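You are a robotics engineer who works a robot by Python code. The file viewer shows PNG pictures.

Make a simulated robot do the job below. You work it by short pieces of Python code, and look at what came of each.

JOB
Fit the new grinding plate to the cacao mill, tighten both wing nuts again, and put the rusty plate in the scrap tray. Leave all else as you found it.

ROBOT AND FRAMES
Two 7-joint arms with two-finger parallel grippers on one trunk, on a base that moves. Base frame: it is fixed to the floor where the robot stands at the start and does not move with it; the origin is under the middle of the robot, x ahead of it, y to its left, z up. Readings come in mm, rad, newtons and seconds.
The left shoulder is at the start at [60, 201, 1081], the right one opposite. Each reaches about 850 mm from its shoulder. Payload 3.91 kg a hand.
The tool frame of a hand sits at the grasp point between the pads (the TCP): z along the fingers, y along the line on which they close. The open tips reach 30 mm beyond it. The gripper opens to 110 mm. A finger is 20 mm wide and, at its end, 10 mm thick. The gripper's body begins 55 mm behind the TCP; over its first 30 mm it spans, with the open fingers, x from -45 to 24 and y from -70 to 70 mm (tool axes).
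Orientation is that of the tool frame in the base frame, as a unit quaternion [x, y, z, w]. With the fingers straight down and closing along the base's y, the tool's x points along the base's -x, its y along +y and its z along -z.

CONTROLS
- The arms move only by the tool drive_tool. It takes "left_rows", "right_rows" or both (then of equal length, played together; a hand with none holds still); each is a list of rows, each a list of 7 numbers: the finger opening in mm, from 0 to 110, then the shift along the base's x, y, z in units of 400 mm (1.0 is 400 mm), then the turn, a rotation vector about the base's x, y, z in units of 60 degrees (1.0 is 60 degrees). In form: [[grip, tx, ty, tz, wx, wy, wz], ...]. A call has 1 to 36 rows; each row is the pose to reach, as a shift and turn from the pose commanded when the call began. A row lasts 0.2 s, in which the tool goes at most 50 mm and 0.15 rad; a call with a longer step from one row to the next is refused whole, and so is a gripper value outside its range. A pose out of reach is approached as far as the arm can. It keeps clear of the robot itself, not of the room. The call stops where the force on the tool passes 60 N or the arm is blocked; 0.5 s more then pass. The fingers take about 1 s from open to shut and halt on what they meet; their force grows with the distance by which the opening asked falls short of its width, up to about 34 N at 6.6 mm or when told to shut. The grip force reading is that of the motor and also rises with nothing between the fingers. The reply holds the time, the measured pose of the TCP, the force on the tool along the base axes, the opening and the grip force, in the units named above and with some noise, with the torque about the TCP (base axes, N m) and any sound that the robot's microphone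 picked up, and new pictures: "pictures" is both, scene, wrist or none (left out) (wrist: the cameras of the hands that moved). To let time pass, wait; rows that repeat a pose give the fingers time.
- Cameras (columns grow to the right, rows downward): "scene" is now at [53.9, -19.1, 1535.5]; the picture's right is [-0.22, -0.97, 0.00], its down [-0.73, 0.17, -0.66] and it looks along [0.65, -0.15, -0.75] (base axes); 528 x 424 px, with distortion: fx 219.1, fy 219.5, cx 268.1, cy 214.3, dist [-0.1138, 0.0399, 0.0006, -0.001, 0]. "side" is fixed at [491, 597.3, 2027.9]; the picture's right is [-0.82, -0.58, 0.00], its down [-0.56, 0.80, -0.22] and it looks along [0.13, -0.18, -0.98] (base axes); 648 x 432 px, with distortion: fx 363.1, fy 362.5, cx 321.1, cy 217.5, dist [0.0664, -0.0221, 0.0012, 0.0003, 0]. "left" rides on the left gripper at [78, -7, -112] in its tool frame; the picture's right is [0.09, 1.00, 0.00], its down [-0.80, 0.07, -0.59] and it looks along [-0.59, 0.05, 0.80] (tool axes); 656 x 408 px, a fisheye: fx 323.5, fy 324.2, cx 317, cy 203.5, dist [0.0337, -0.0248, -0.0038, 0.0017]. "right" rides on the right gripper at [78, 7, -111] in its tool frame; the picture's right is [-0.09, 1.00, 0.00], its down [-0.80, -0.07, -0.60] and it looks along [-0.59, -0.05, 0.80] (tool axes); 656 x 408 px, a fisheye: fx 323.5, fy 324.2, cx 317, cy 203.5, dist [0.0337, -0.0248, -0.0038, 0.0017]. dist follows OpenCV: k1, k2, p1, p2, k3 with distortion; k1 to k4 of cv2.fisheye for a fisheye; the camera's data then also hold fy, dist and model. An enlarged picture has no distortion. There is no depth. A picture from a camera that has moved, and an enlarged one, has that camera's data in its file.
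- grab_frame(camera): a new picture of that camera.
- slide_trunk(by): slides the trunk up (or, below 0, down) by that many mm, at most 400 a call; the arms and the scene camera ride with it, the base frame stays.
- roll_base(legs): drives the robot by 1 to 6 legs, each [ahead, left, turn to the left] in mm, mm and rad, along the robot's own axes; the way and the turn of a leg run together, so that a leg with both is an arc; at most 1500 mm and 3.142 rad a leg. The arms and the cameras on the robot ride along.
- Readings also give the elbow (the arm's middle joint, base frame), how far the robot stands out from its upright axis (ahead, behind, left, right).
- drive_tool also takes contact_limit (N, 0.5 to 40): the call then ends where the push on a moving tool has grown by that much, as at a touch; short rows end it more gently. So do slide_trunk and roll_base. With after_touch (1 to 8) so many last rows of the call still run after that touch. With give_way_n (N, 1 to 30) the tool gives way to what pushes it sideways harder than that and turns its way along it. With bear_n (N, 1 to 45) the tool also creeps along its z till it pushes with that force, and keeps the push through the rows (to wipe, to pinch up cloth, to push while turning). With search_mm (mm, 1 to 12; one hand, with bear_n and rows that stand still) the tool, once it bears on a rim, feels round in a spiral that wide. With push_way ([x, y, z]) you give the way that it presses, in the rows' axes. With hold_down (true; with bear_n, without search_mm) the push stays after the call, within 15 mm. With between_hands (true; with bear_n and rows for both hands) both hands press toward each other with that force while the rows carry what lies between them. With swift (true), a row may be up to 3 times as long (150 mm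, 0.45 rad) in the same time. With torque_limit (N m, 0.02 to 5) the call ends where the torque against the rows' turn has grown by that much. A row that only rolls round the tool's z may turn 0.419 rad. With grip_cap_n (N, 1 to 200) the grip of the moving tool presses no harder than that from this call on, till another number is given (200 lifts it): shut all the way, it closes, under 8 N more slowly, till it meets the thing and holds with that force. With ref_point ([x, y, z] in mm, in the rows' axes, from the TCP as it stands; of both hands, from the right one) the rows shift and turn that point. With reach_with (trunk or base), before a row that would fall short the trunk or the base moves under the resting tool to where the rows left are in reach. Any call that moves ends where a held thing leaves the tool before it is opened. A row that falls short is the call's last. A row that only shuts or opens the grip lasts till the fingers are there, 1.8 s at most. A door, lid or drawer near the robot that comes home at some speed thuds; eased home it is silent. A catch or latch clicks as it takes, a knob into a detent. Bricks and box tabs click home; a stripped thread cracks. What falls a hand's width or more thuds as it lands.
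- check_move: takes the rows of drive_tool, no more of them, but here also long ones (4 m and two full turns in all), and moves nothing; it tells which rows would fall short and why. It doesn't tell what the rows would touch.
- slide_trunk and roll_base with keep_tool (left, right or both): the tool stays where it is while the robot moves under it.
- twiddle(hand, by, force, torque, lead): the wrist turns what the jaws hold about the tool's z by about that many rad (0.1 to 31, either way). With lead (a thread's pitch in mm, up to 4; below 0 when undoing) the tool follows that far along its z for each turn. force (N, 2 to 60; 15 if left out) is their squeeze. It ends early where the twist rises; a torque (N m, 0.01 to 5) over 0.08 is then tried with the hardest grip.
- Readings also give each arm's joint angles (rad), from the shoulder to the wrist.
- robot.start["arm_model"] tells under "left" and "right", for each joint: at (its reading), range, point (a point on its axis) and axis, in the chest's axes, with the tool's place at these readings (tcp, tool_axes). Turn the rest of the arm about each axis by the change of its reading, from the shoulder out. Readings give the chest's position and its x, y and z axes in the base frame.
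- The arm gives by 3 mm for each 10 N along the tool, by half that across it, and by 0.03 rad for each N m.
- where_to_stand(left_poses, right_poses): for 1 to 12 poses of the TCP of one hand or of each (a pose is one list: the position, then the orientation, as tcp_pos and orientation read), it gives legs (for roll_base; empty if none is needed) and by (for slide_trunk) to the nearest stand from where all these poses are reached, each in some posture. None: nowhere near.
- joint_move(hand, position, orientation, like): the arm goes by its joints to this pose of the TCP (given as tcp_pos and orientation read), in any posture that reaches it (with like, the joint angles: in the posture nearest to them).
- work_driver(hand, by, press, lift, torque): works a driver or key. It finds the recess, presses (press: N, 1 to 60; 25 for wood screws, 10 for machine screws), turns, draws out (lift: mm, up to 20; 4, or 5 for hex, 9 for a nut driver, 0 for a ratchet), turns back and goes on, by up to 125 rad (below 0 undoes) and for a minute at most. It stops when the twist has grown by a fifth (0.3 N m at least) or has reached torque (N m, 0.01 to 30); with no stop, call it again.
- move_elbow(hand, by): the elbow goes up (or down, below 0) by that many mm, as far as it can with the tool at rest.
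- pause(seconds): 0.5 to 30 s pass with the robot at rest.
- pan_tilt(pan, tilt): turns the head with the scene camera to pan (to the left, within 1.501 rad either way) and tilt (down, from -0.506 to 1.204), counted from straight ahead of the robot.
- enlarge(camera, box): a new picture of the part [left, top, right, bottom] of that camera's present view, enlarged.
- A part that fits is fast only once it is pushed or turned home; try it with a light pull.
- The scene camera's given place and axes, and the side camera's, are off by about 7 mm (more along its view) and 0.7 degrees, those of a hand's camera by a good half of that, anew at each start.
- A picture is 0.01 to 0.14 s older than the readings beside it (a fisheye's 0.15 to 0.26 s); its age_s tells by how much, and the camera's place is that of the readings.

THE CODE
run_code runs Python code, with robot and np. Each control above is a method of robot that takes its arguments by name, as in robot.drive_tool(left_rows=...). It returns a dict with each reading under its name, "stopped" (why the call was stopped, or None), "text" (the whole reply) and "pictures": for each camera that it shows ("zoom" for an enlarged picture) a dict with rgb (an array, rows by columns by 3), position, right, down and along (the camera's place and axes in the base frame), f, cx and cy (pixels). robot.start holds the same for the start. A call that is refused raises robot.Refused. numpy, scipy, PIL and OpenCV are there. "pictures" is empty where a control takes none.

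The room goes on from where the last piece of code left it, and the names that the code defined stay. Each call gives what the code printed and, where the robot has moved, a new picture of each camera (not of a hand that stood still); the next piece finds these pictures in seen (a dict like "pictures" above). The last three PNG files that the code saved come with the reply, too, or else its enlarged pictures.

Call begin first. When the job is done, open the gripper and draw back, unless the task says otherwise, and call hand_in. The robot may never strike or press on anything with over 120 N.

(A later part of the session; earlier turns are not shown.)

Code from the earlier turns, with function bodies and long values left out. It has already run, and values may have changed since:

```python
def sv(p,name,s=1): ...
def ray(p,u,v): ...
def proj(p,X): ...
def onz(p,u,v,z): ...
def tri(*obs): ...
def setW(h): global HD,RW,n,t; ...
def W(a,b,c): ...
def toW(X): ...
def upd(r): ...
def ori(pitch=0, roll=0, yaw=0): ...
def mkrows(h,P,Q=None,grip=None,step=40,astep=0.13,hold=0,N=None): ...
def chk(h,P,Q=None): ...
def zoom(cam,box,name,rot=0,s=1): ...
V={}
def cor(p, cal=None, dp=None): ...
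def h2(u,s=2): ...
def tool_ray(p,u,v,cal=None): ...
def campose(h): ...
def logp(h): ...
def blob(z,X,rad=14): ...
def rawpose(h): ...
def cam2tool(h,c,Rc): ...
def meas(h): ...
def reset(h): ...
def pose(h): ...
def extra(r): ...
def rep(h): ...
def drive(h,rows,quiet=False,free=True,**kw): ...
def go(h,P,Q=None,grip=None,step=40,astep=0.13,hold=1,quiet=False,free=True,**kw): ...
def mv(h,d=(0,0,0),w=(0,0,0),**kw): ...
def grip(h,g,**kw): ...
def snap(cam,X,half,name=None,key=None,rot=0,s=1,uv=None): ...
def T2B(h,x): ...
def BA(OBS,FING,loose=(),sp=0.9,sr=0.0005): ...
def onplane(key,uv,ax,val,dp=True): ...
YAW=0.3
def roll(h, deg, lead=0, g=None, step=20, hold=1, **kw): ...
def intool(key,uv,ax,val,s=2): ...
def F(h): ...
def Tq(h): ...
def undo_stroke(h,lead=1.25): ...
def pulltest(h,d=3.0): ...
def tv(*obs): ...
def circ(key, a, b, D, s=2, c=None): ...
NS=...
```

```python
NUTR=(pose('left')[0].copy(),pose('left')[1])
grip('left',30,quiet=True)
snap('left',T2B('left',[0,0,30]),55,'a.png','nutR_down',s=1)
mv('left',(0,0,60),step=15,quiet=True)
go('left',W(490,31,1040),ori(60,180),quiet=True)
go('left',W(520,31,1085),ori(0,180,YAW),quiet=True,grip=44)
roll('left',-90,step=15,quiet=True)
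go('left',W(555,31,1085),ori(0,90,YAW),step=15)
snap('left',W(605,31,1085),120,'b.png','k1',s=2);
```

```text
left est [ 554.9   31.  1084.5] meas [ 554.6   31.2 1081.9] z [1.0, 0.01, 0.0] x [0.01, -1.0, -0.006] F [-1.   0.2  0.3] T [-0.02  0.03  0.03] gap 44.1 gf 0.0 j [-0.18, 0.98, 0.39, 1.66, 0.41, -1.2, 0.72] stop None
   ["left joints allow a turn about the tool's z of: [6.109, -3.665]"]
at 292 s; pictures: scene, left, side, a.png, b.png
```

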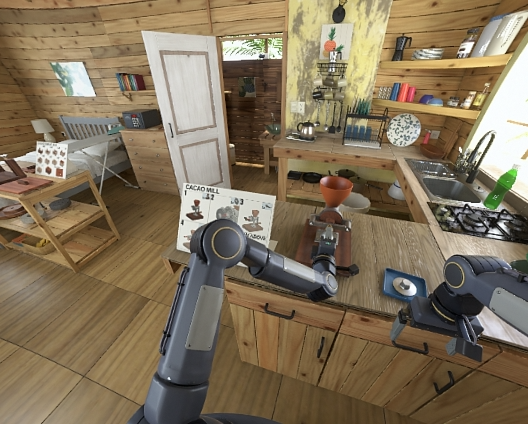

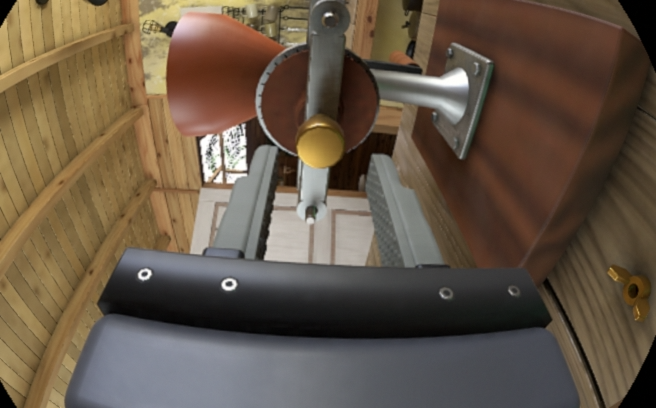

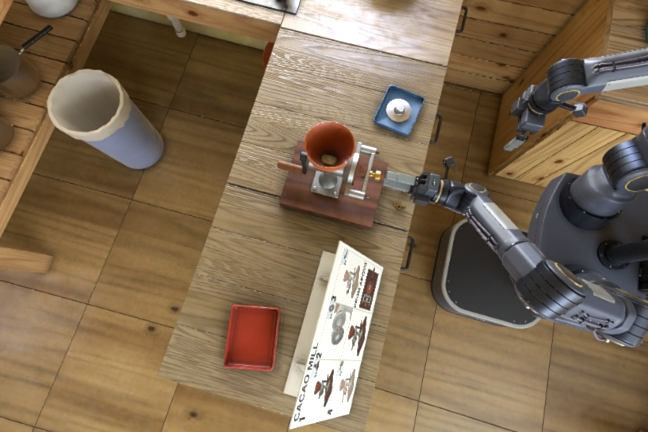

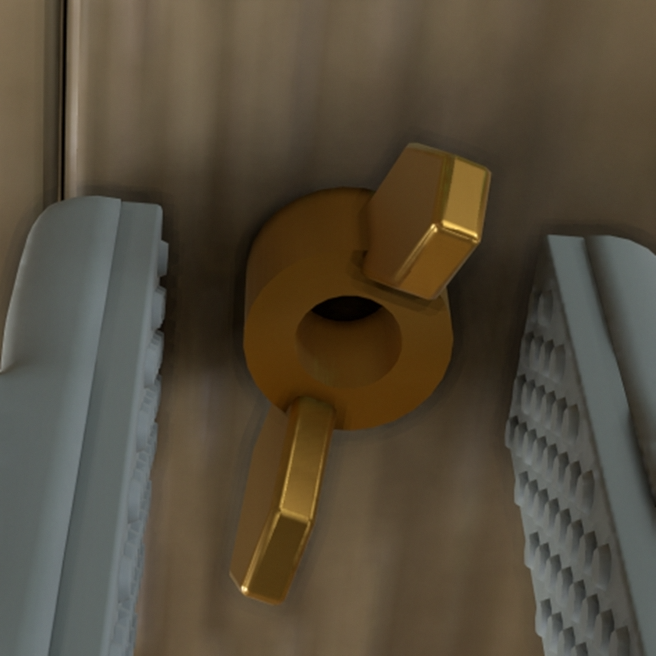

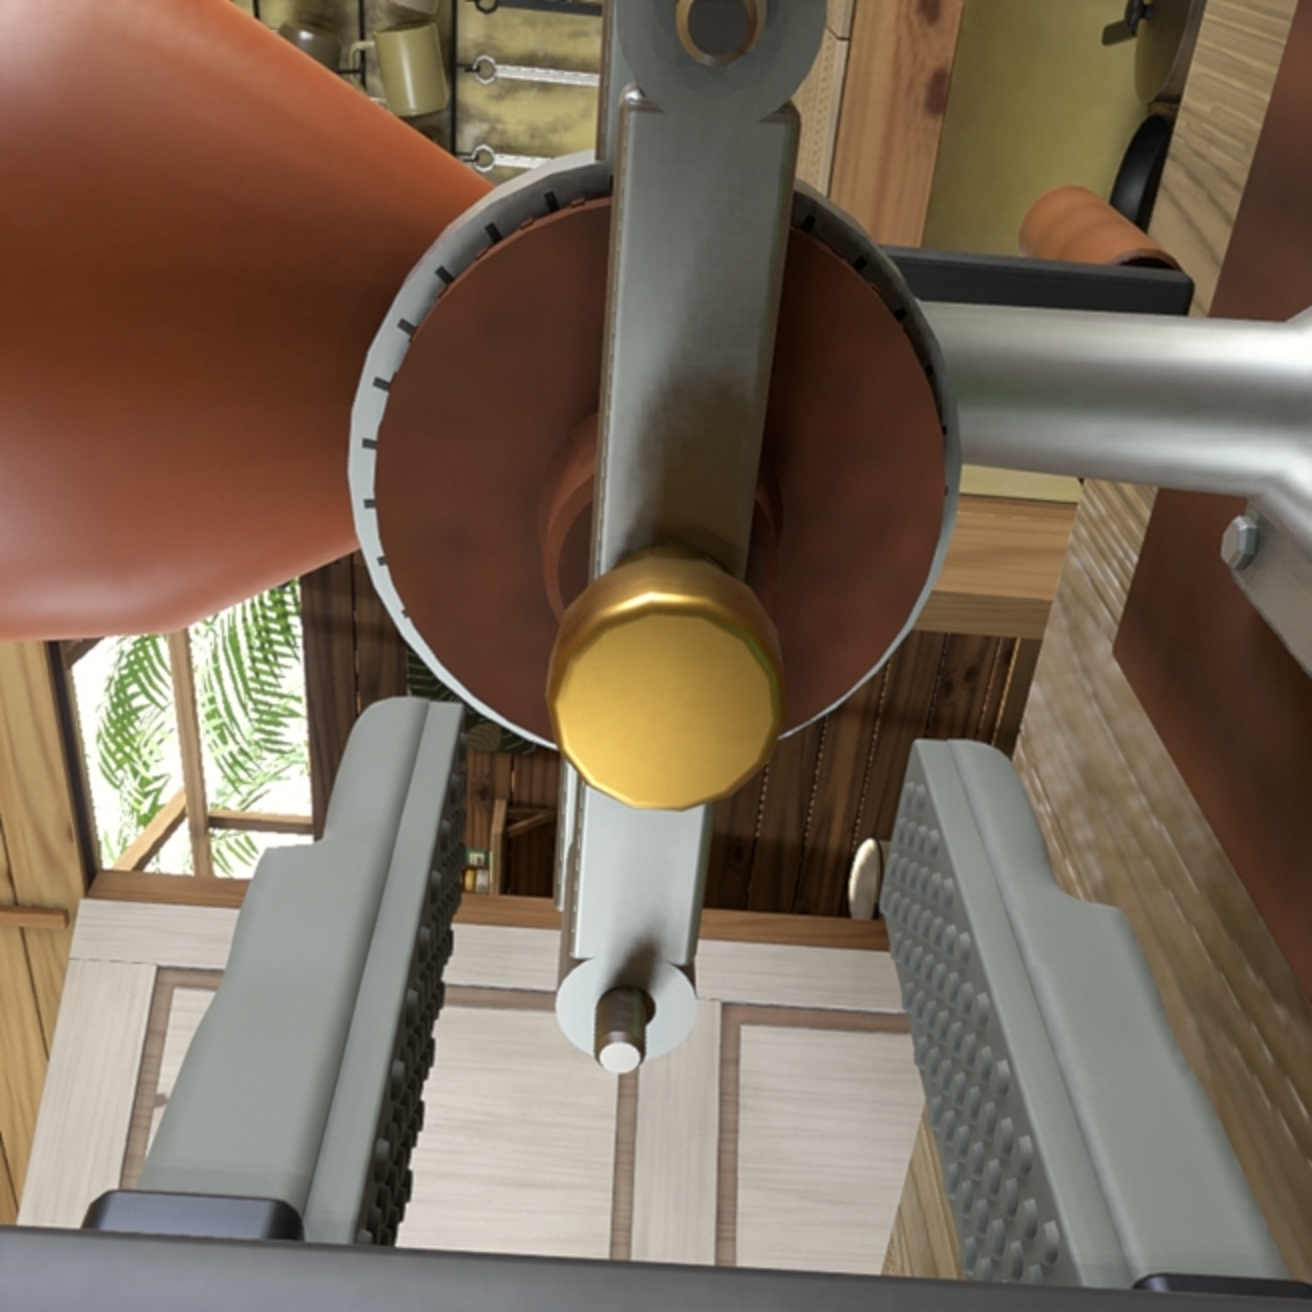

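```python
print(intool('k1',(665,710),2,46),intool('k1',(620,1057),2,62),intool('k1',(720,28),2,62.5))
go('left',W(560,63,1084.6),ori(0,90,YAW),grip=36,quiet=True)
go('left',W(612,63,1084.6),ori(0,90,YAW),step=5,contact_limit=5)
snap('left',T2B('left',[0,0,25]),130,'a.png','k2',s=2); zoom('side',[335,140,425,210],'b.png',s=1.5);
```

```text
[ 2.83 -1.95 46.  ] [-60.75  -2.42  62.  ] [66.6  -2.47 62.5 ]
left est [ 612.1   62.8 1084.7] meas [ 612.7   61.6 1085.3] z [1.0, -0.0, 0.001] x [-0.0, -1.0, 0.002] F [ 0.  -0.2 -0.1] T [0.02 0.   0.01] gap 36.1 gf 0.0 j [-0.11, 1.01, 0.36, 1.48, 0.34, -1.01, 0.72] stop None
   ["left joints allow a turn about the tool's z of: [6.283, -3.665]"]
at 296 s; pictures: scene, left, side, a.png, b.png
```

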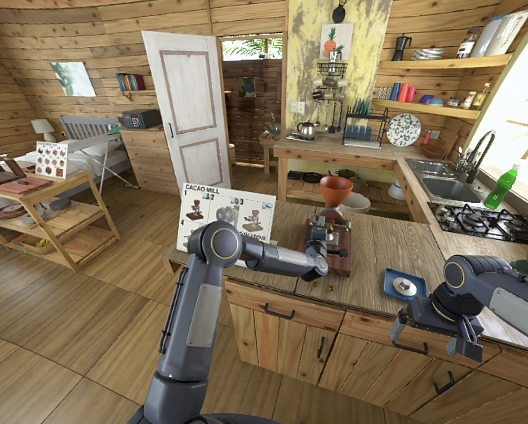

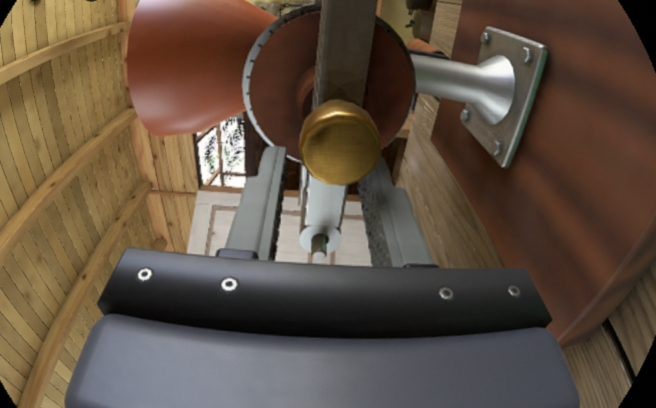

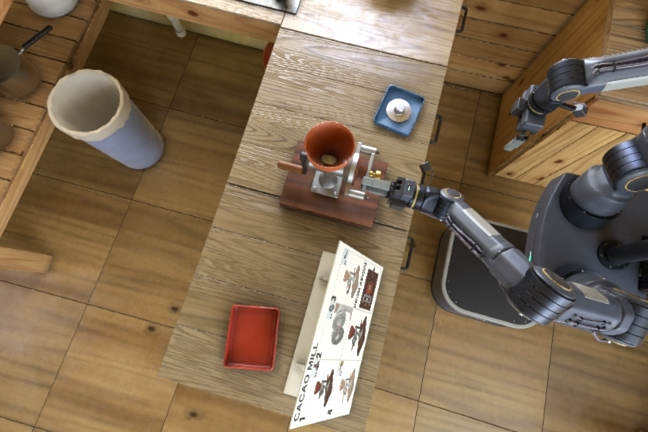

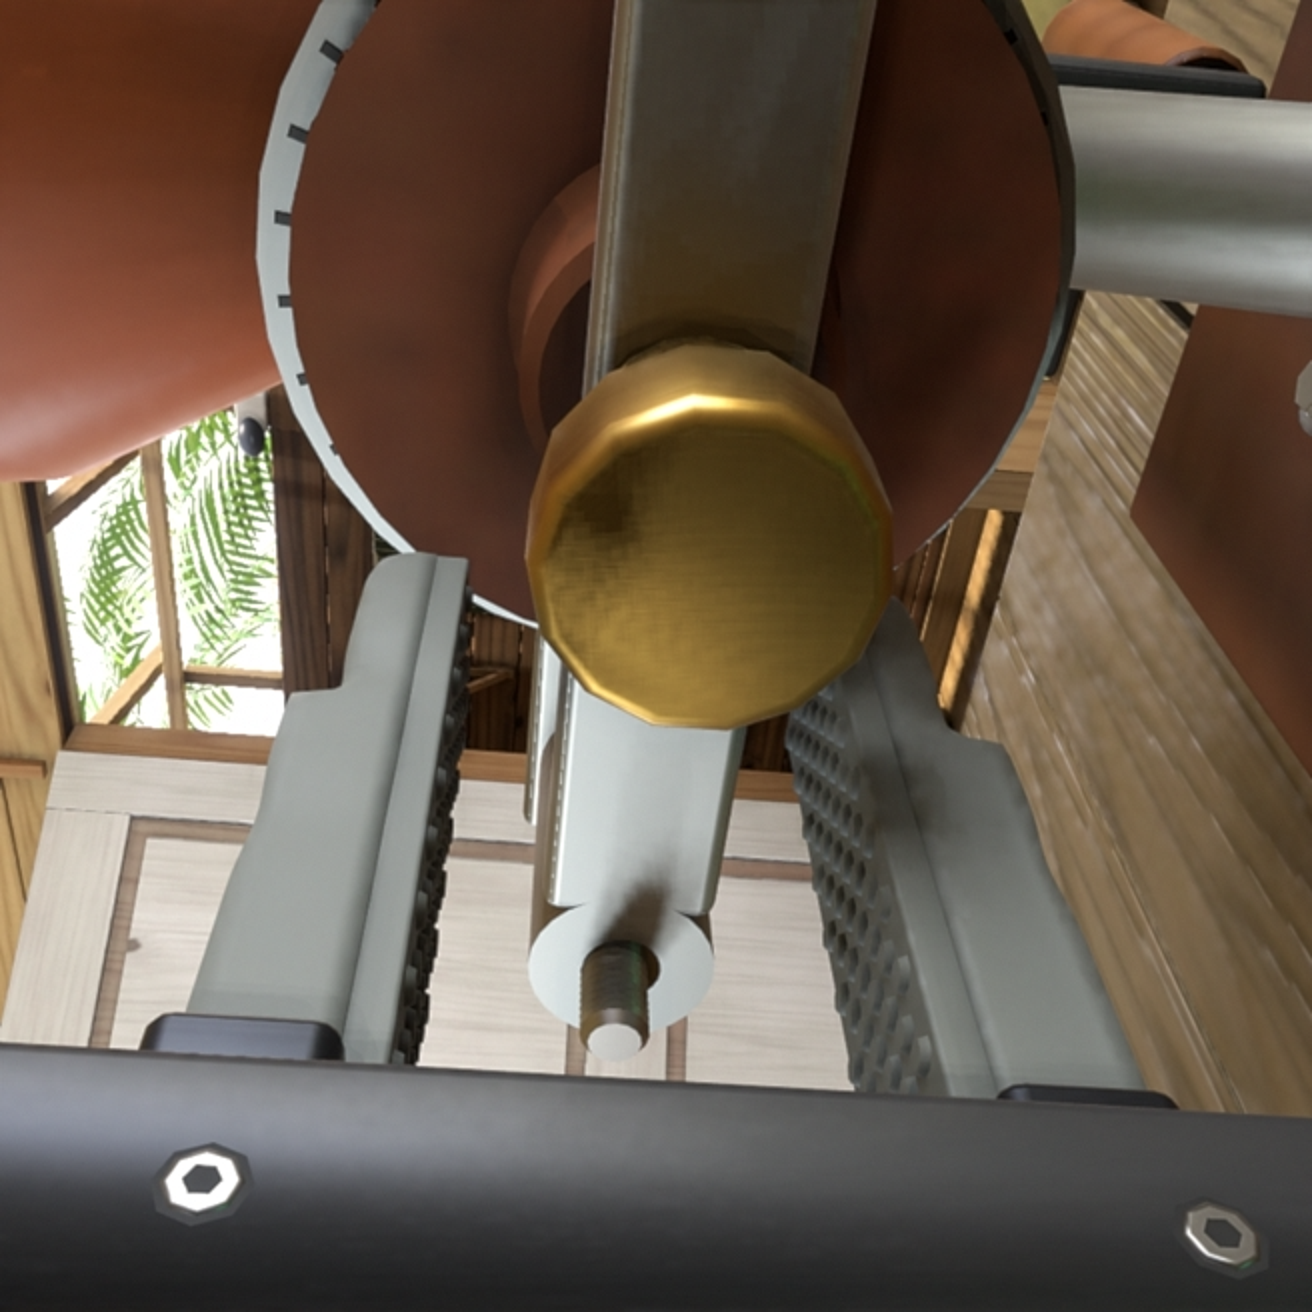

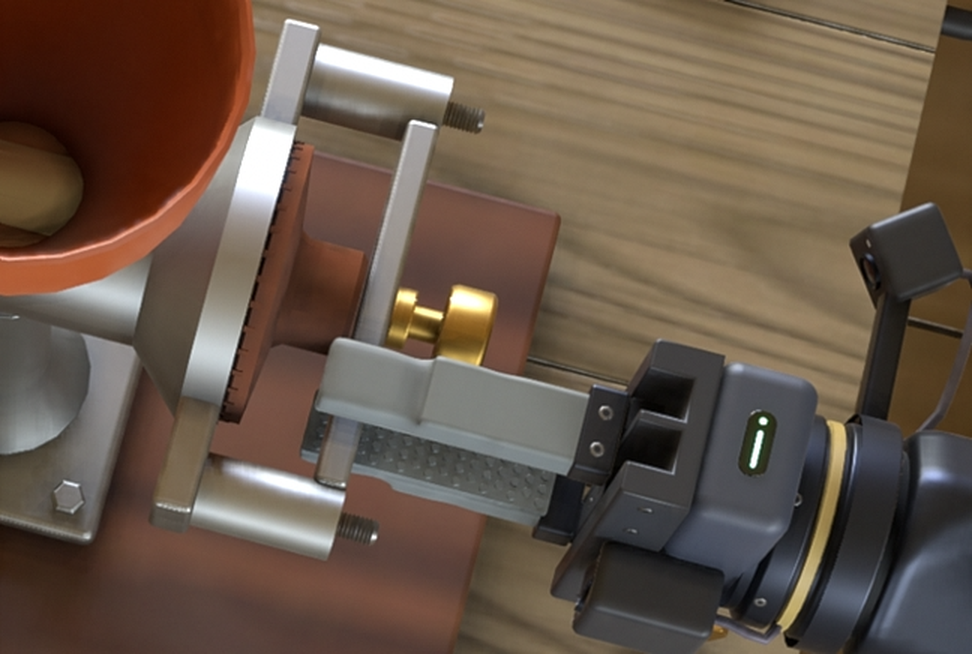

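```python
a=intool('k2',(613,1040),2,4.7); b=intool('k2',(620,970),2,16.4); print(a,b,intool('k2',(710,570),2,-11))
mv('left',(0,0,-a[1]),free=False,quiet=True)
grip('left',0)
BR0=(pose('left')[0].copy(),pose('left')[1])
snap('left',T2B('left',[-35,0,25]),70,'a.png','br_on',s=1.5)
mv('left',(-12,0,0),step=2,free=False,hold=3,contact_limit=12)
```

```text
[-35.58   0.58   4.7 ] [-35.71   1.49  16.4 ] [ 31.06   1.83 -11.  ]
left est [ 612.1   62.8 1084.1] meas [ 612.3   63.2 1084. ] z [1.0, 0.001, -0.002] x [0.001, -1.0, 0.002] F [-0.6  0.   0. ] T [-0.03 -0.01 -0.01] gap 19.6 gf 34.1 j [-0.11, 1.01, 0.36, 1.49, 0.34, -1.02, 0.73] stop None
   ["left joints allow a turn about the tool's z of: [6.283, -3.665]"]
left est [ 600.1   62.8 1084.1] meas [ 600.6   63.3 1084.1] z [1.0, 0.001, 0.0] x [0.001, -1.0, 0.001] F [ 0.9 -0.8  0.2] T [-0.02  0.02  0.03] gap 19.6 gf 34.3 j [-0.11, 1.0, 0.36, 1.54, 0.34, -1.05, 0.74] stop None
   ["left joints allow a turn about the tool's z of: [6.283, -3.665]"]
at 300 s; pictures: scene, left, side, a.png
```

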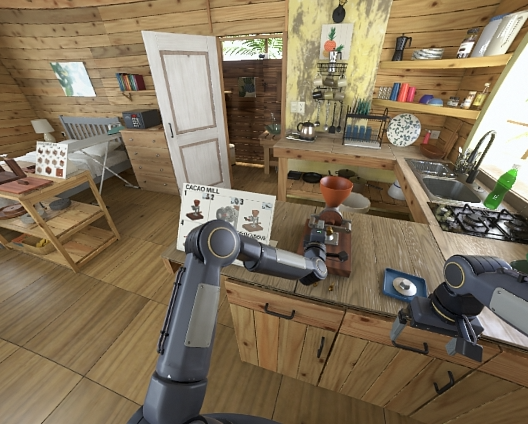

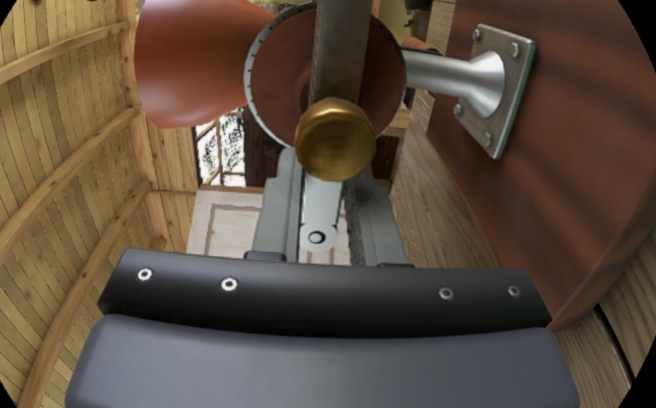

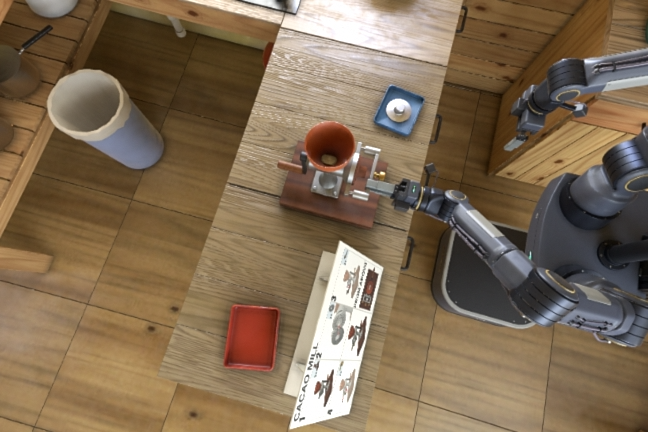

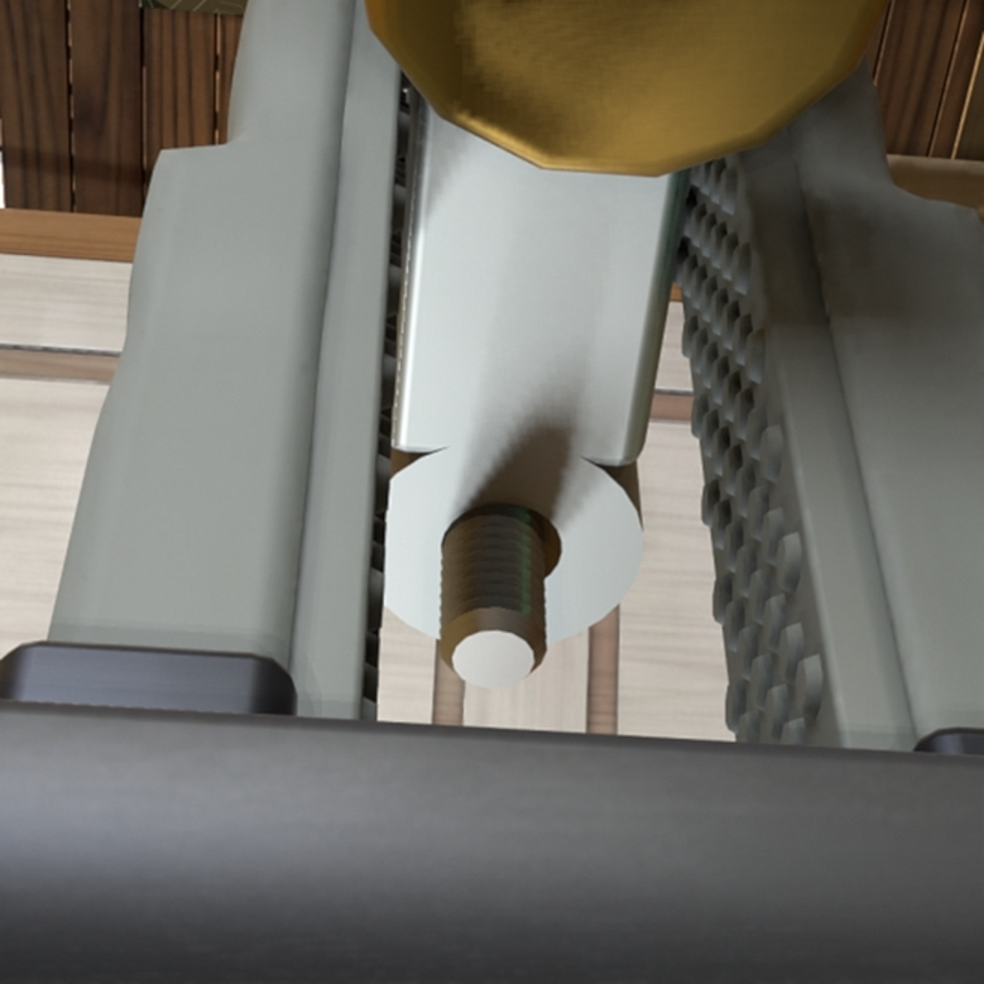

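```python
for i in range(3): mv('left',(-12,-0.05,0),step=3,free=False,hold=3,contact_limit=12)
snap('left',T2B('left',[-35,0,45]),70,None,'br_in4')
mv('left',(-10,0,0),step=3,free=False,hold=3,contact_limit=12)
BR1=(pose('left')[0].copy(),pose('left')[1])
V['br_off_full']=robot.grab_frame(camera='left')['pictures']['left']
snap('left',T2B('left',[0,0,60]),130,'a.png','br_off',s=1.5); V['br_off_side']=zoom('side',[335,135,425,210],'b.png',s=1.5)
```

```text
left est [ 588.1   62.7 1084.1] meas [ 588.7   63.1 1084.2] z [1.0, -0.003, 0.0] x [-0.003, -1.0, 0.001] F [ 0.5 -1.8  0.3] T [-0.05 -0.04 -0.01] gap 19.6 gf 34.2 j [-0.11, 0.98, 0.36, 1.58, 0.34, -1.08, 0.75] stop None
   ["left joints allow a turn about the tool's z of: [6.283, -3.665]"]
left est [ 576.1   62.7 1084.1] meas [ 577.6   63.7 1083.8] z [1.0, -0.001, -0.001] x [-0.001, -1.0, 0.0] F [0.2 0.  0. ] T [ 0.01 -0.01 -0.07] gap 19.6 gf 33.7 j [-0.11, 0.96, 0.36, 1.63, 0.34, -1.11, 0.75] stop None
   ["left joints allow a turn about the tool's z of: [6.283, -3.665]"]
left est [ 564.1   62.6 1084.1] meas [ 565.2   63.3 1084.4] z [1.0, -0.001, 0.001] x [-0.001, -1.0, 0.002] F [ 0.8  1.  -0.4] T [ 0.04 -0.03 -0.01] gap 19.6 gf 33.5 j [-0.11, 0.94, 0.37, 1.68, 0.35, -1.14, 0.76] stop None
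   ["left joints allow a turn about the tool's z of: [6.283, -3.665]"]
left est [ 554.1   62.6 1084.1] meas [ 553.9   63.7 1083.4] z [1.0, -0.001, -0.003] x [-0.001, -1.0, -0.002] F [0.1 1.  1.3] T [ 0.07  0.04 -0.03] gap 19.6 gf 34.3 j [-0.11, 0.92, 0.37, 1.72, 0.35, -1.17, 0.77] stop None
   ["left joints allow a turn about the tool's z of: [6.283, -3.665]"]
at 307 s; pictures: scene, left, side, a.png, b.png
```

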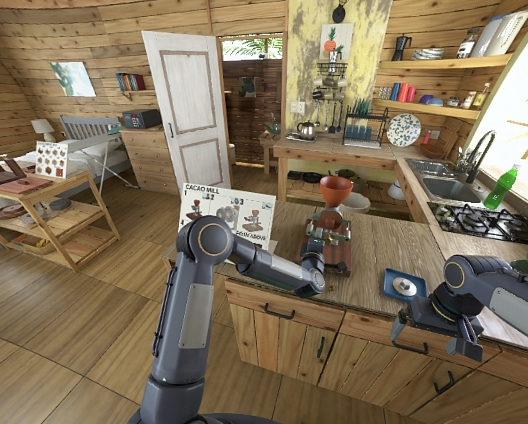

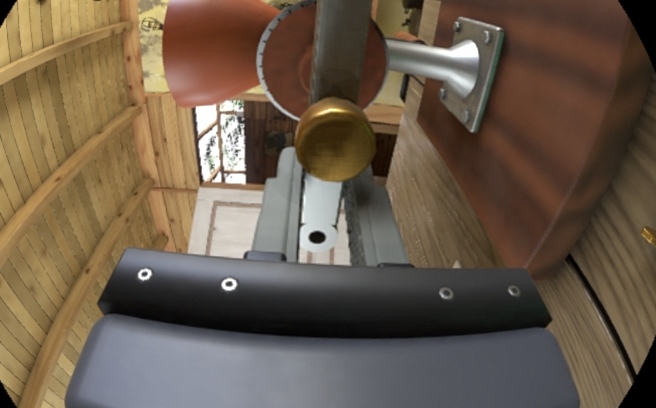

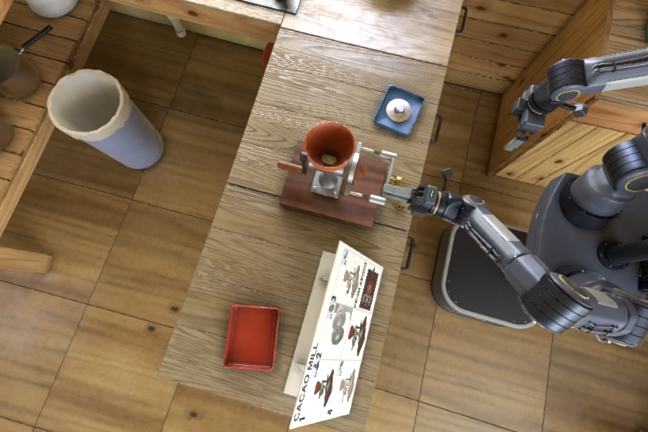

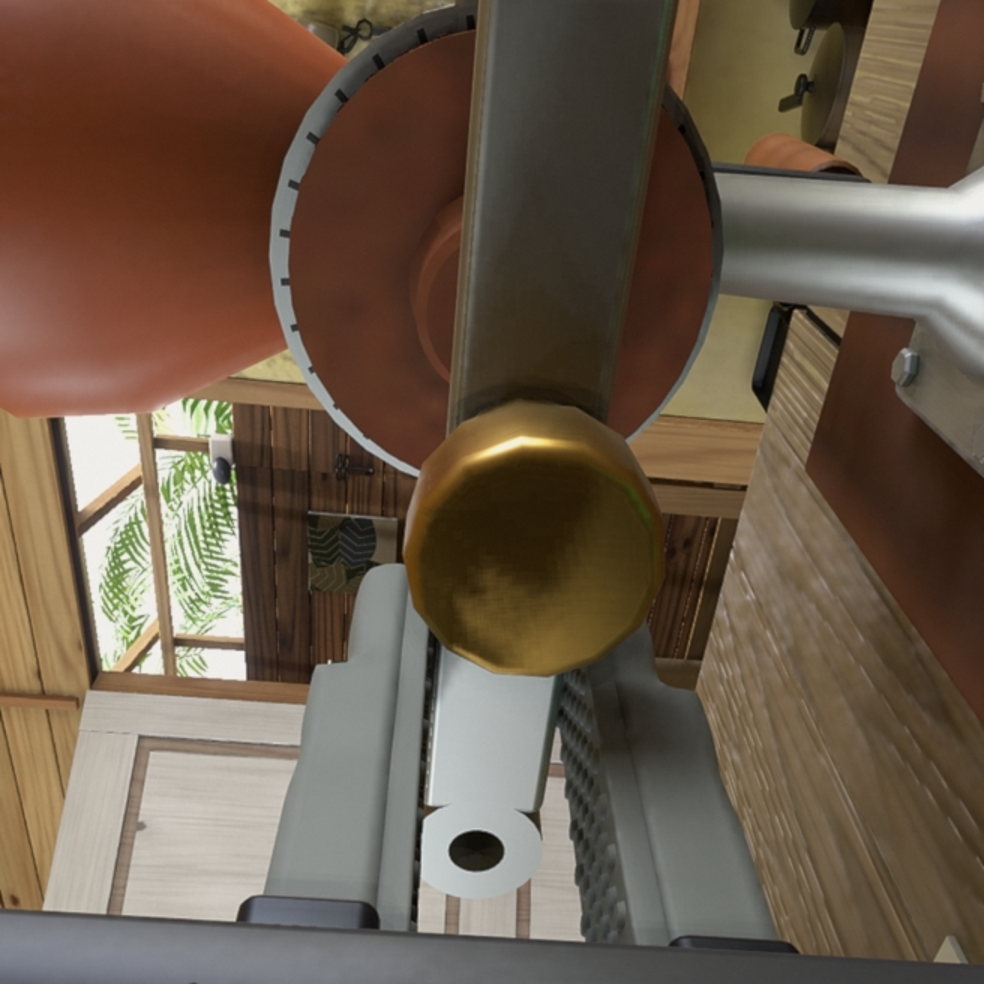

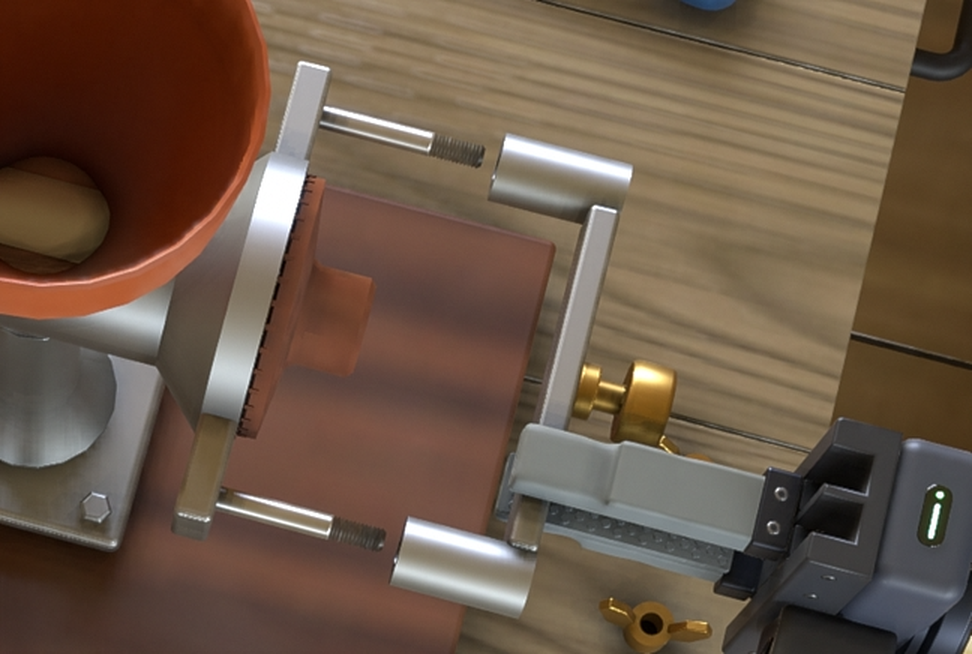

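```python
mv('left',(-60,0,0),step=20,quiet=True,free=False)
chk('left',W(410,300,1110))
go('left',W(410,300,1110),step=25,free=False)
reset('right')
chk('right',W(450,-60,1085),ori(0,180))
go('right',W(400,-120,1085),ori(0,180),quiet=True)
go('right',W(540,31,1085),ori(0,180),grip=60)
snap('right',W(615,31,1085),135,'a.png','R1',s=2);
```

```text
every row is in reach
left est [ 410.  300. 1110.] meas [ 408.7  299.7 1110.9] z [1.0, 0.0, -0.003] x [0.0, -1.0, -0.0] F [ 0.7 -0.1 -2.5] T [ 0.06 -0.01  0.02] gap 19.6 gf 33.9 j [0.46, 0.3, 0.27, 2.33, -0.24, -1.04, 1.26] stop None
   ["left joints allow a turn about the tool's z of: [4.538, -4.014]"]
every row is in reach
right est [ 539.7   30.6 1084.8] meas [ 539.2   29.9 1084.3] z [1.0, -0.002, 0.005] x [0.005, 0.003, -1.0] F [-0.7 -0.7  0.6] T [-0.   -0.01 -0.01] gap 59.7 gf 0.0 j [-1.15, 1.27, -1.03, 1.71, 0.64, -0.68, 0.21] stop None
   ["right joints allow a turn about the tool's z of: [5.236, -1.745]"]
at 319 s; pictures: scene, right, left, side, a.png
```

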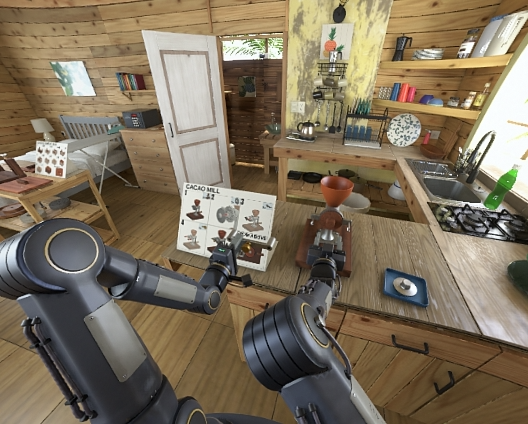

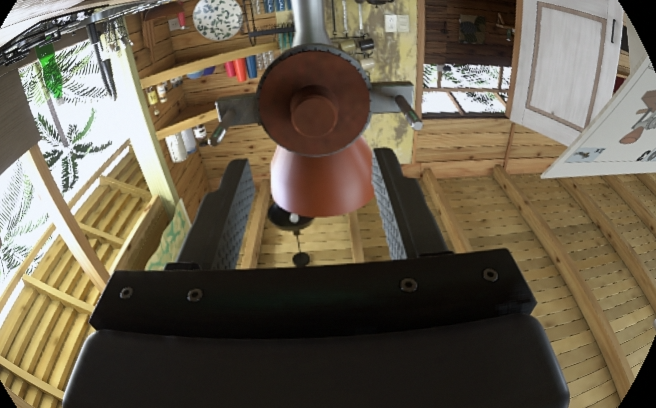

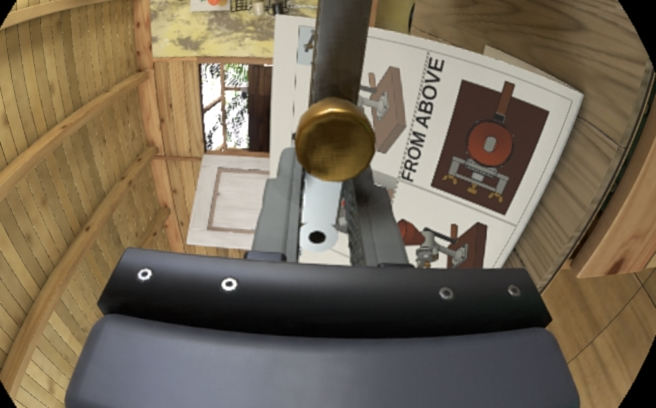

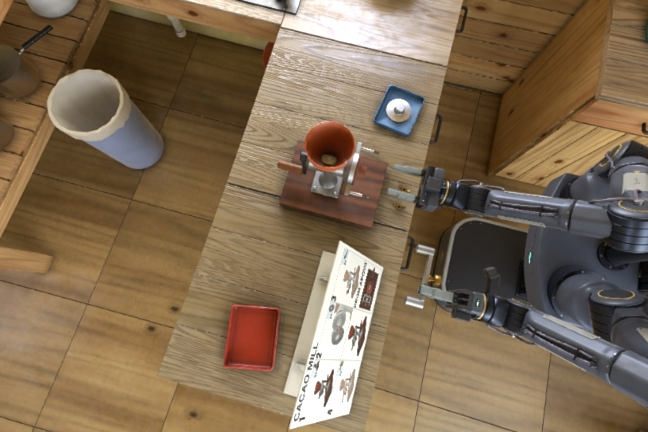

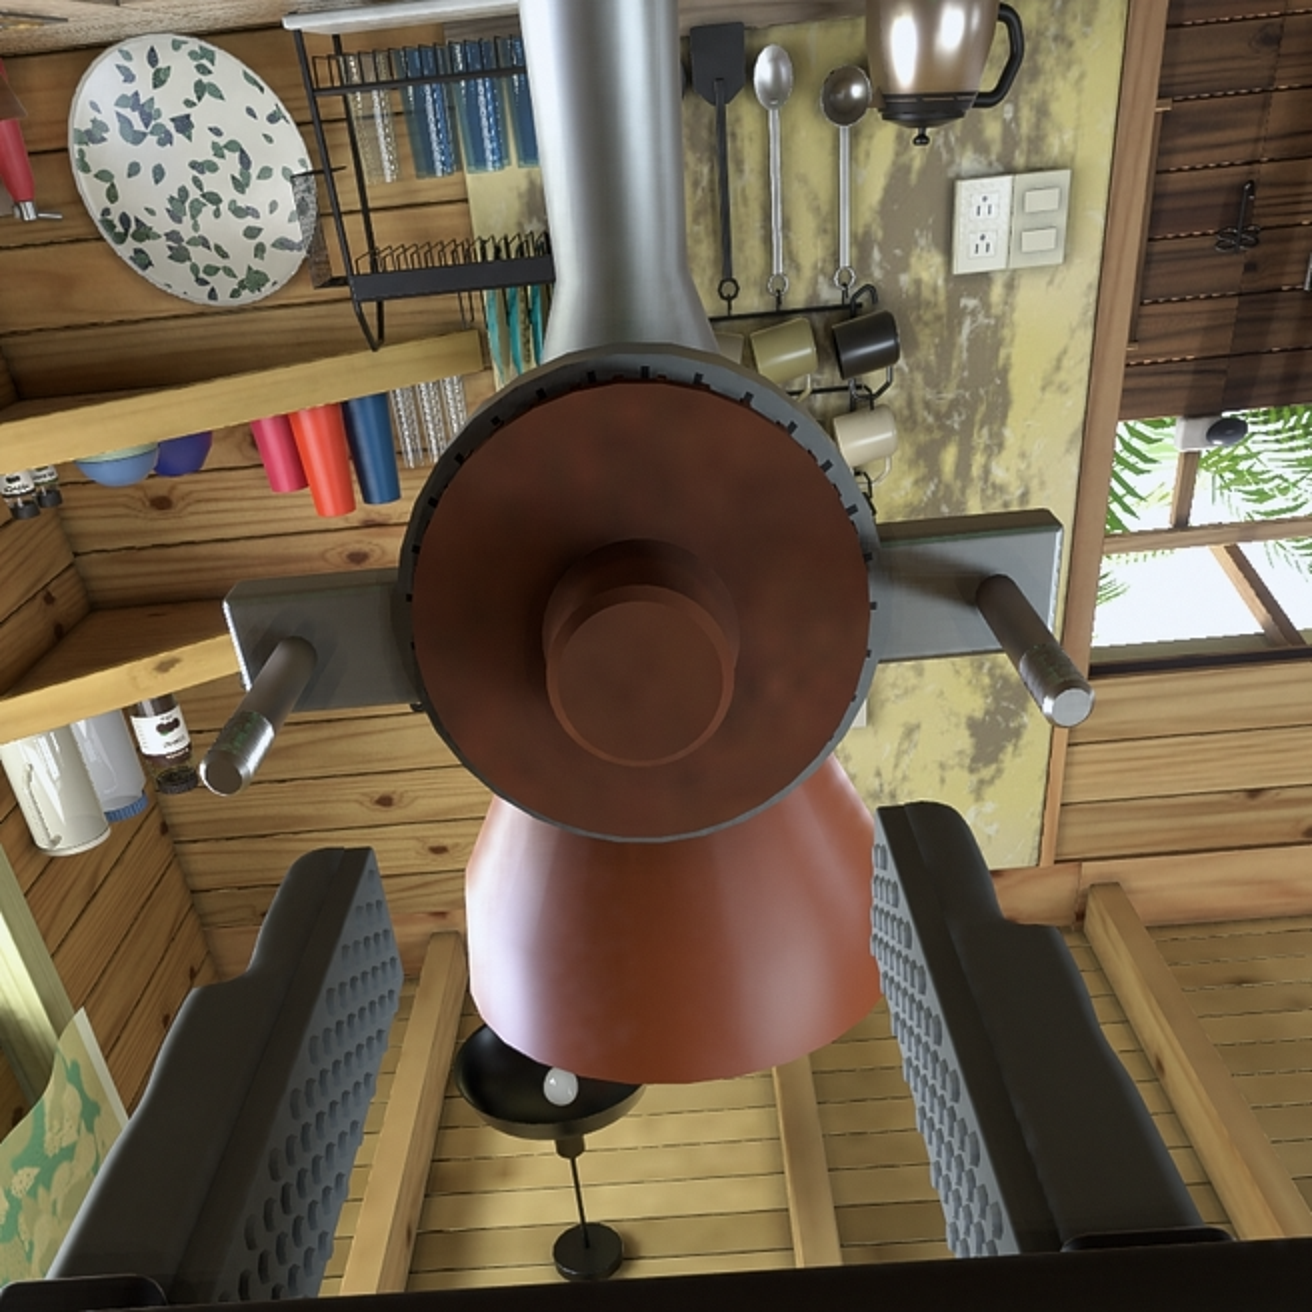

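```python
roll('right',90,step=15,quiet=True); go('right',W(535,31,1085),ori(0,270),grip=110,hold=4)
snap('right',W(615,31,1085),135,'a.png','R2',s=2)
roll('right',90,step=15,quiet=True); go('right',W(550,31,1095),ori(0,0),grip=24,hold=4)
snap('right',W(615,31,1085),135,'b.png','R3',s=2);
```

```text
right est [ 534.8   31.  1085. ] meas [ 534.2   31.1 1085.1] z [1.0, -0.0, 0.001] x [0.0, 1.0, 0.001] F [ 0.2 -0.2 -0.4] T [-0.03  0.    0.04] gap 109.8 gf 0.0 j [-0.84, 0.99, -0.5, 1.73, 0.63, -0.96, 1.29] stop None
   ["right joints allow a turn about the tool's z of: [3.665, -3.316]"]
right est [ 549.9   31.1 1095. ] meas [ 549.3   31.4 1094.9] z [1.0, 0.002, -0.001] x [0.001, 0.004, 1.0] F [ 0.9  0.  -0.4] T [ 0.01 -0.01 -0.02] gap 23.6 gf 0.1 j [-0.5, 0.91, -0.04, 1.68, 0.55, -1.07, 2.54] stop None
   ["right joints allow a turn about the tool's z of: [2.094, -5.236]"]
at 325 s; pictures: scene, right, side, a.png, b.png
```

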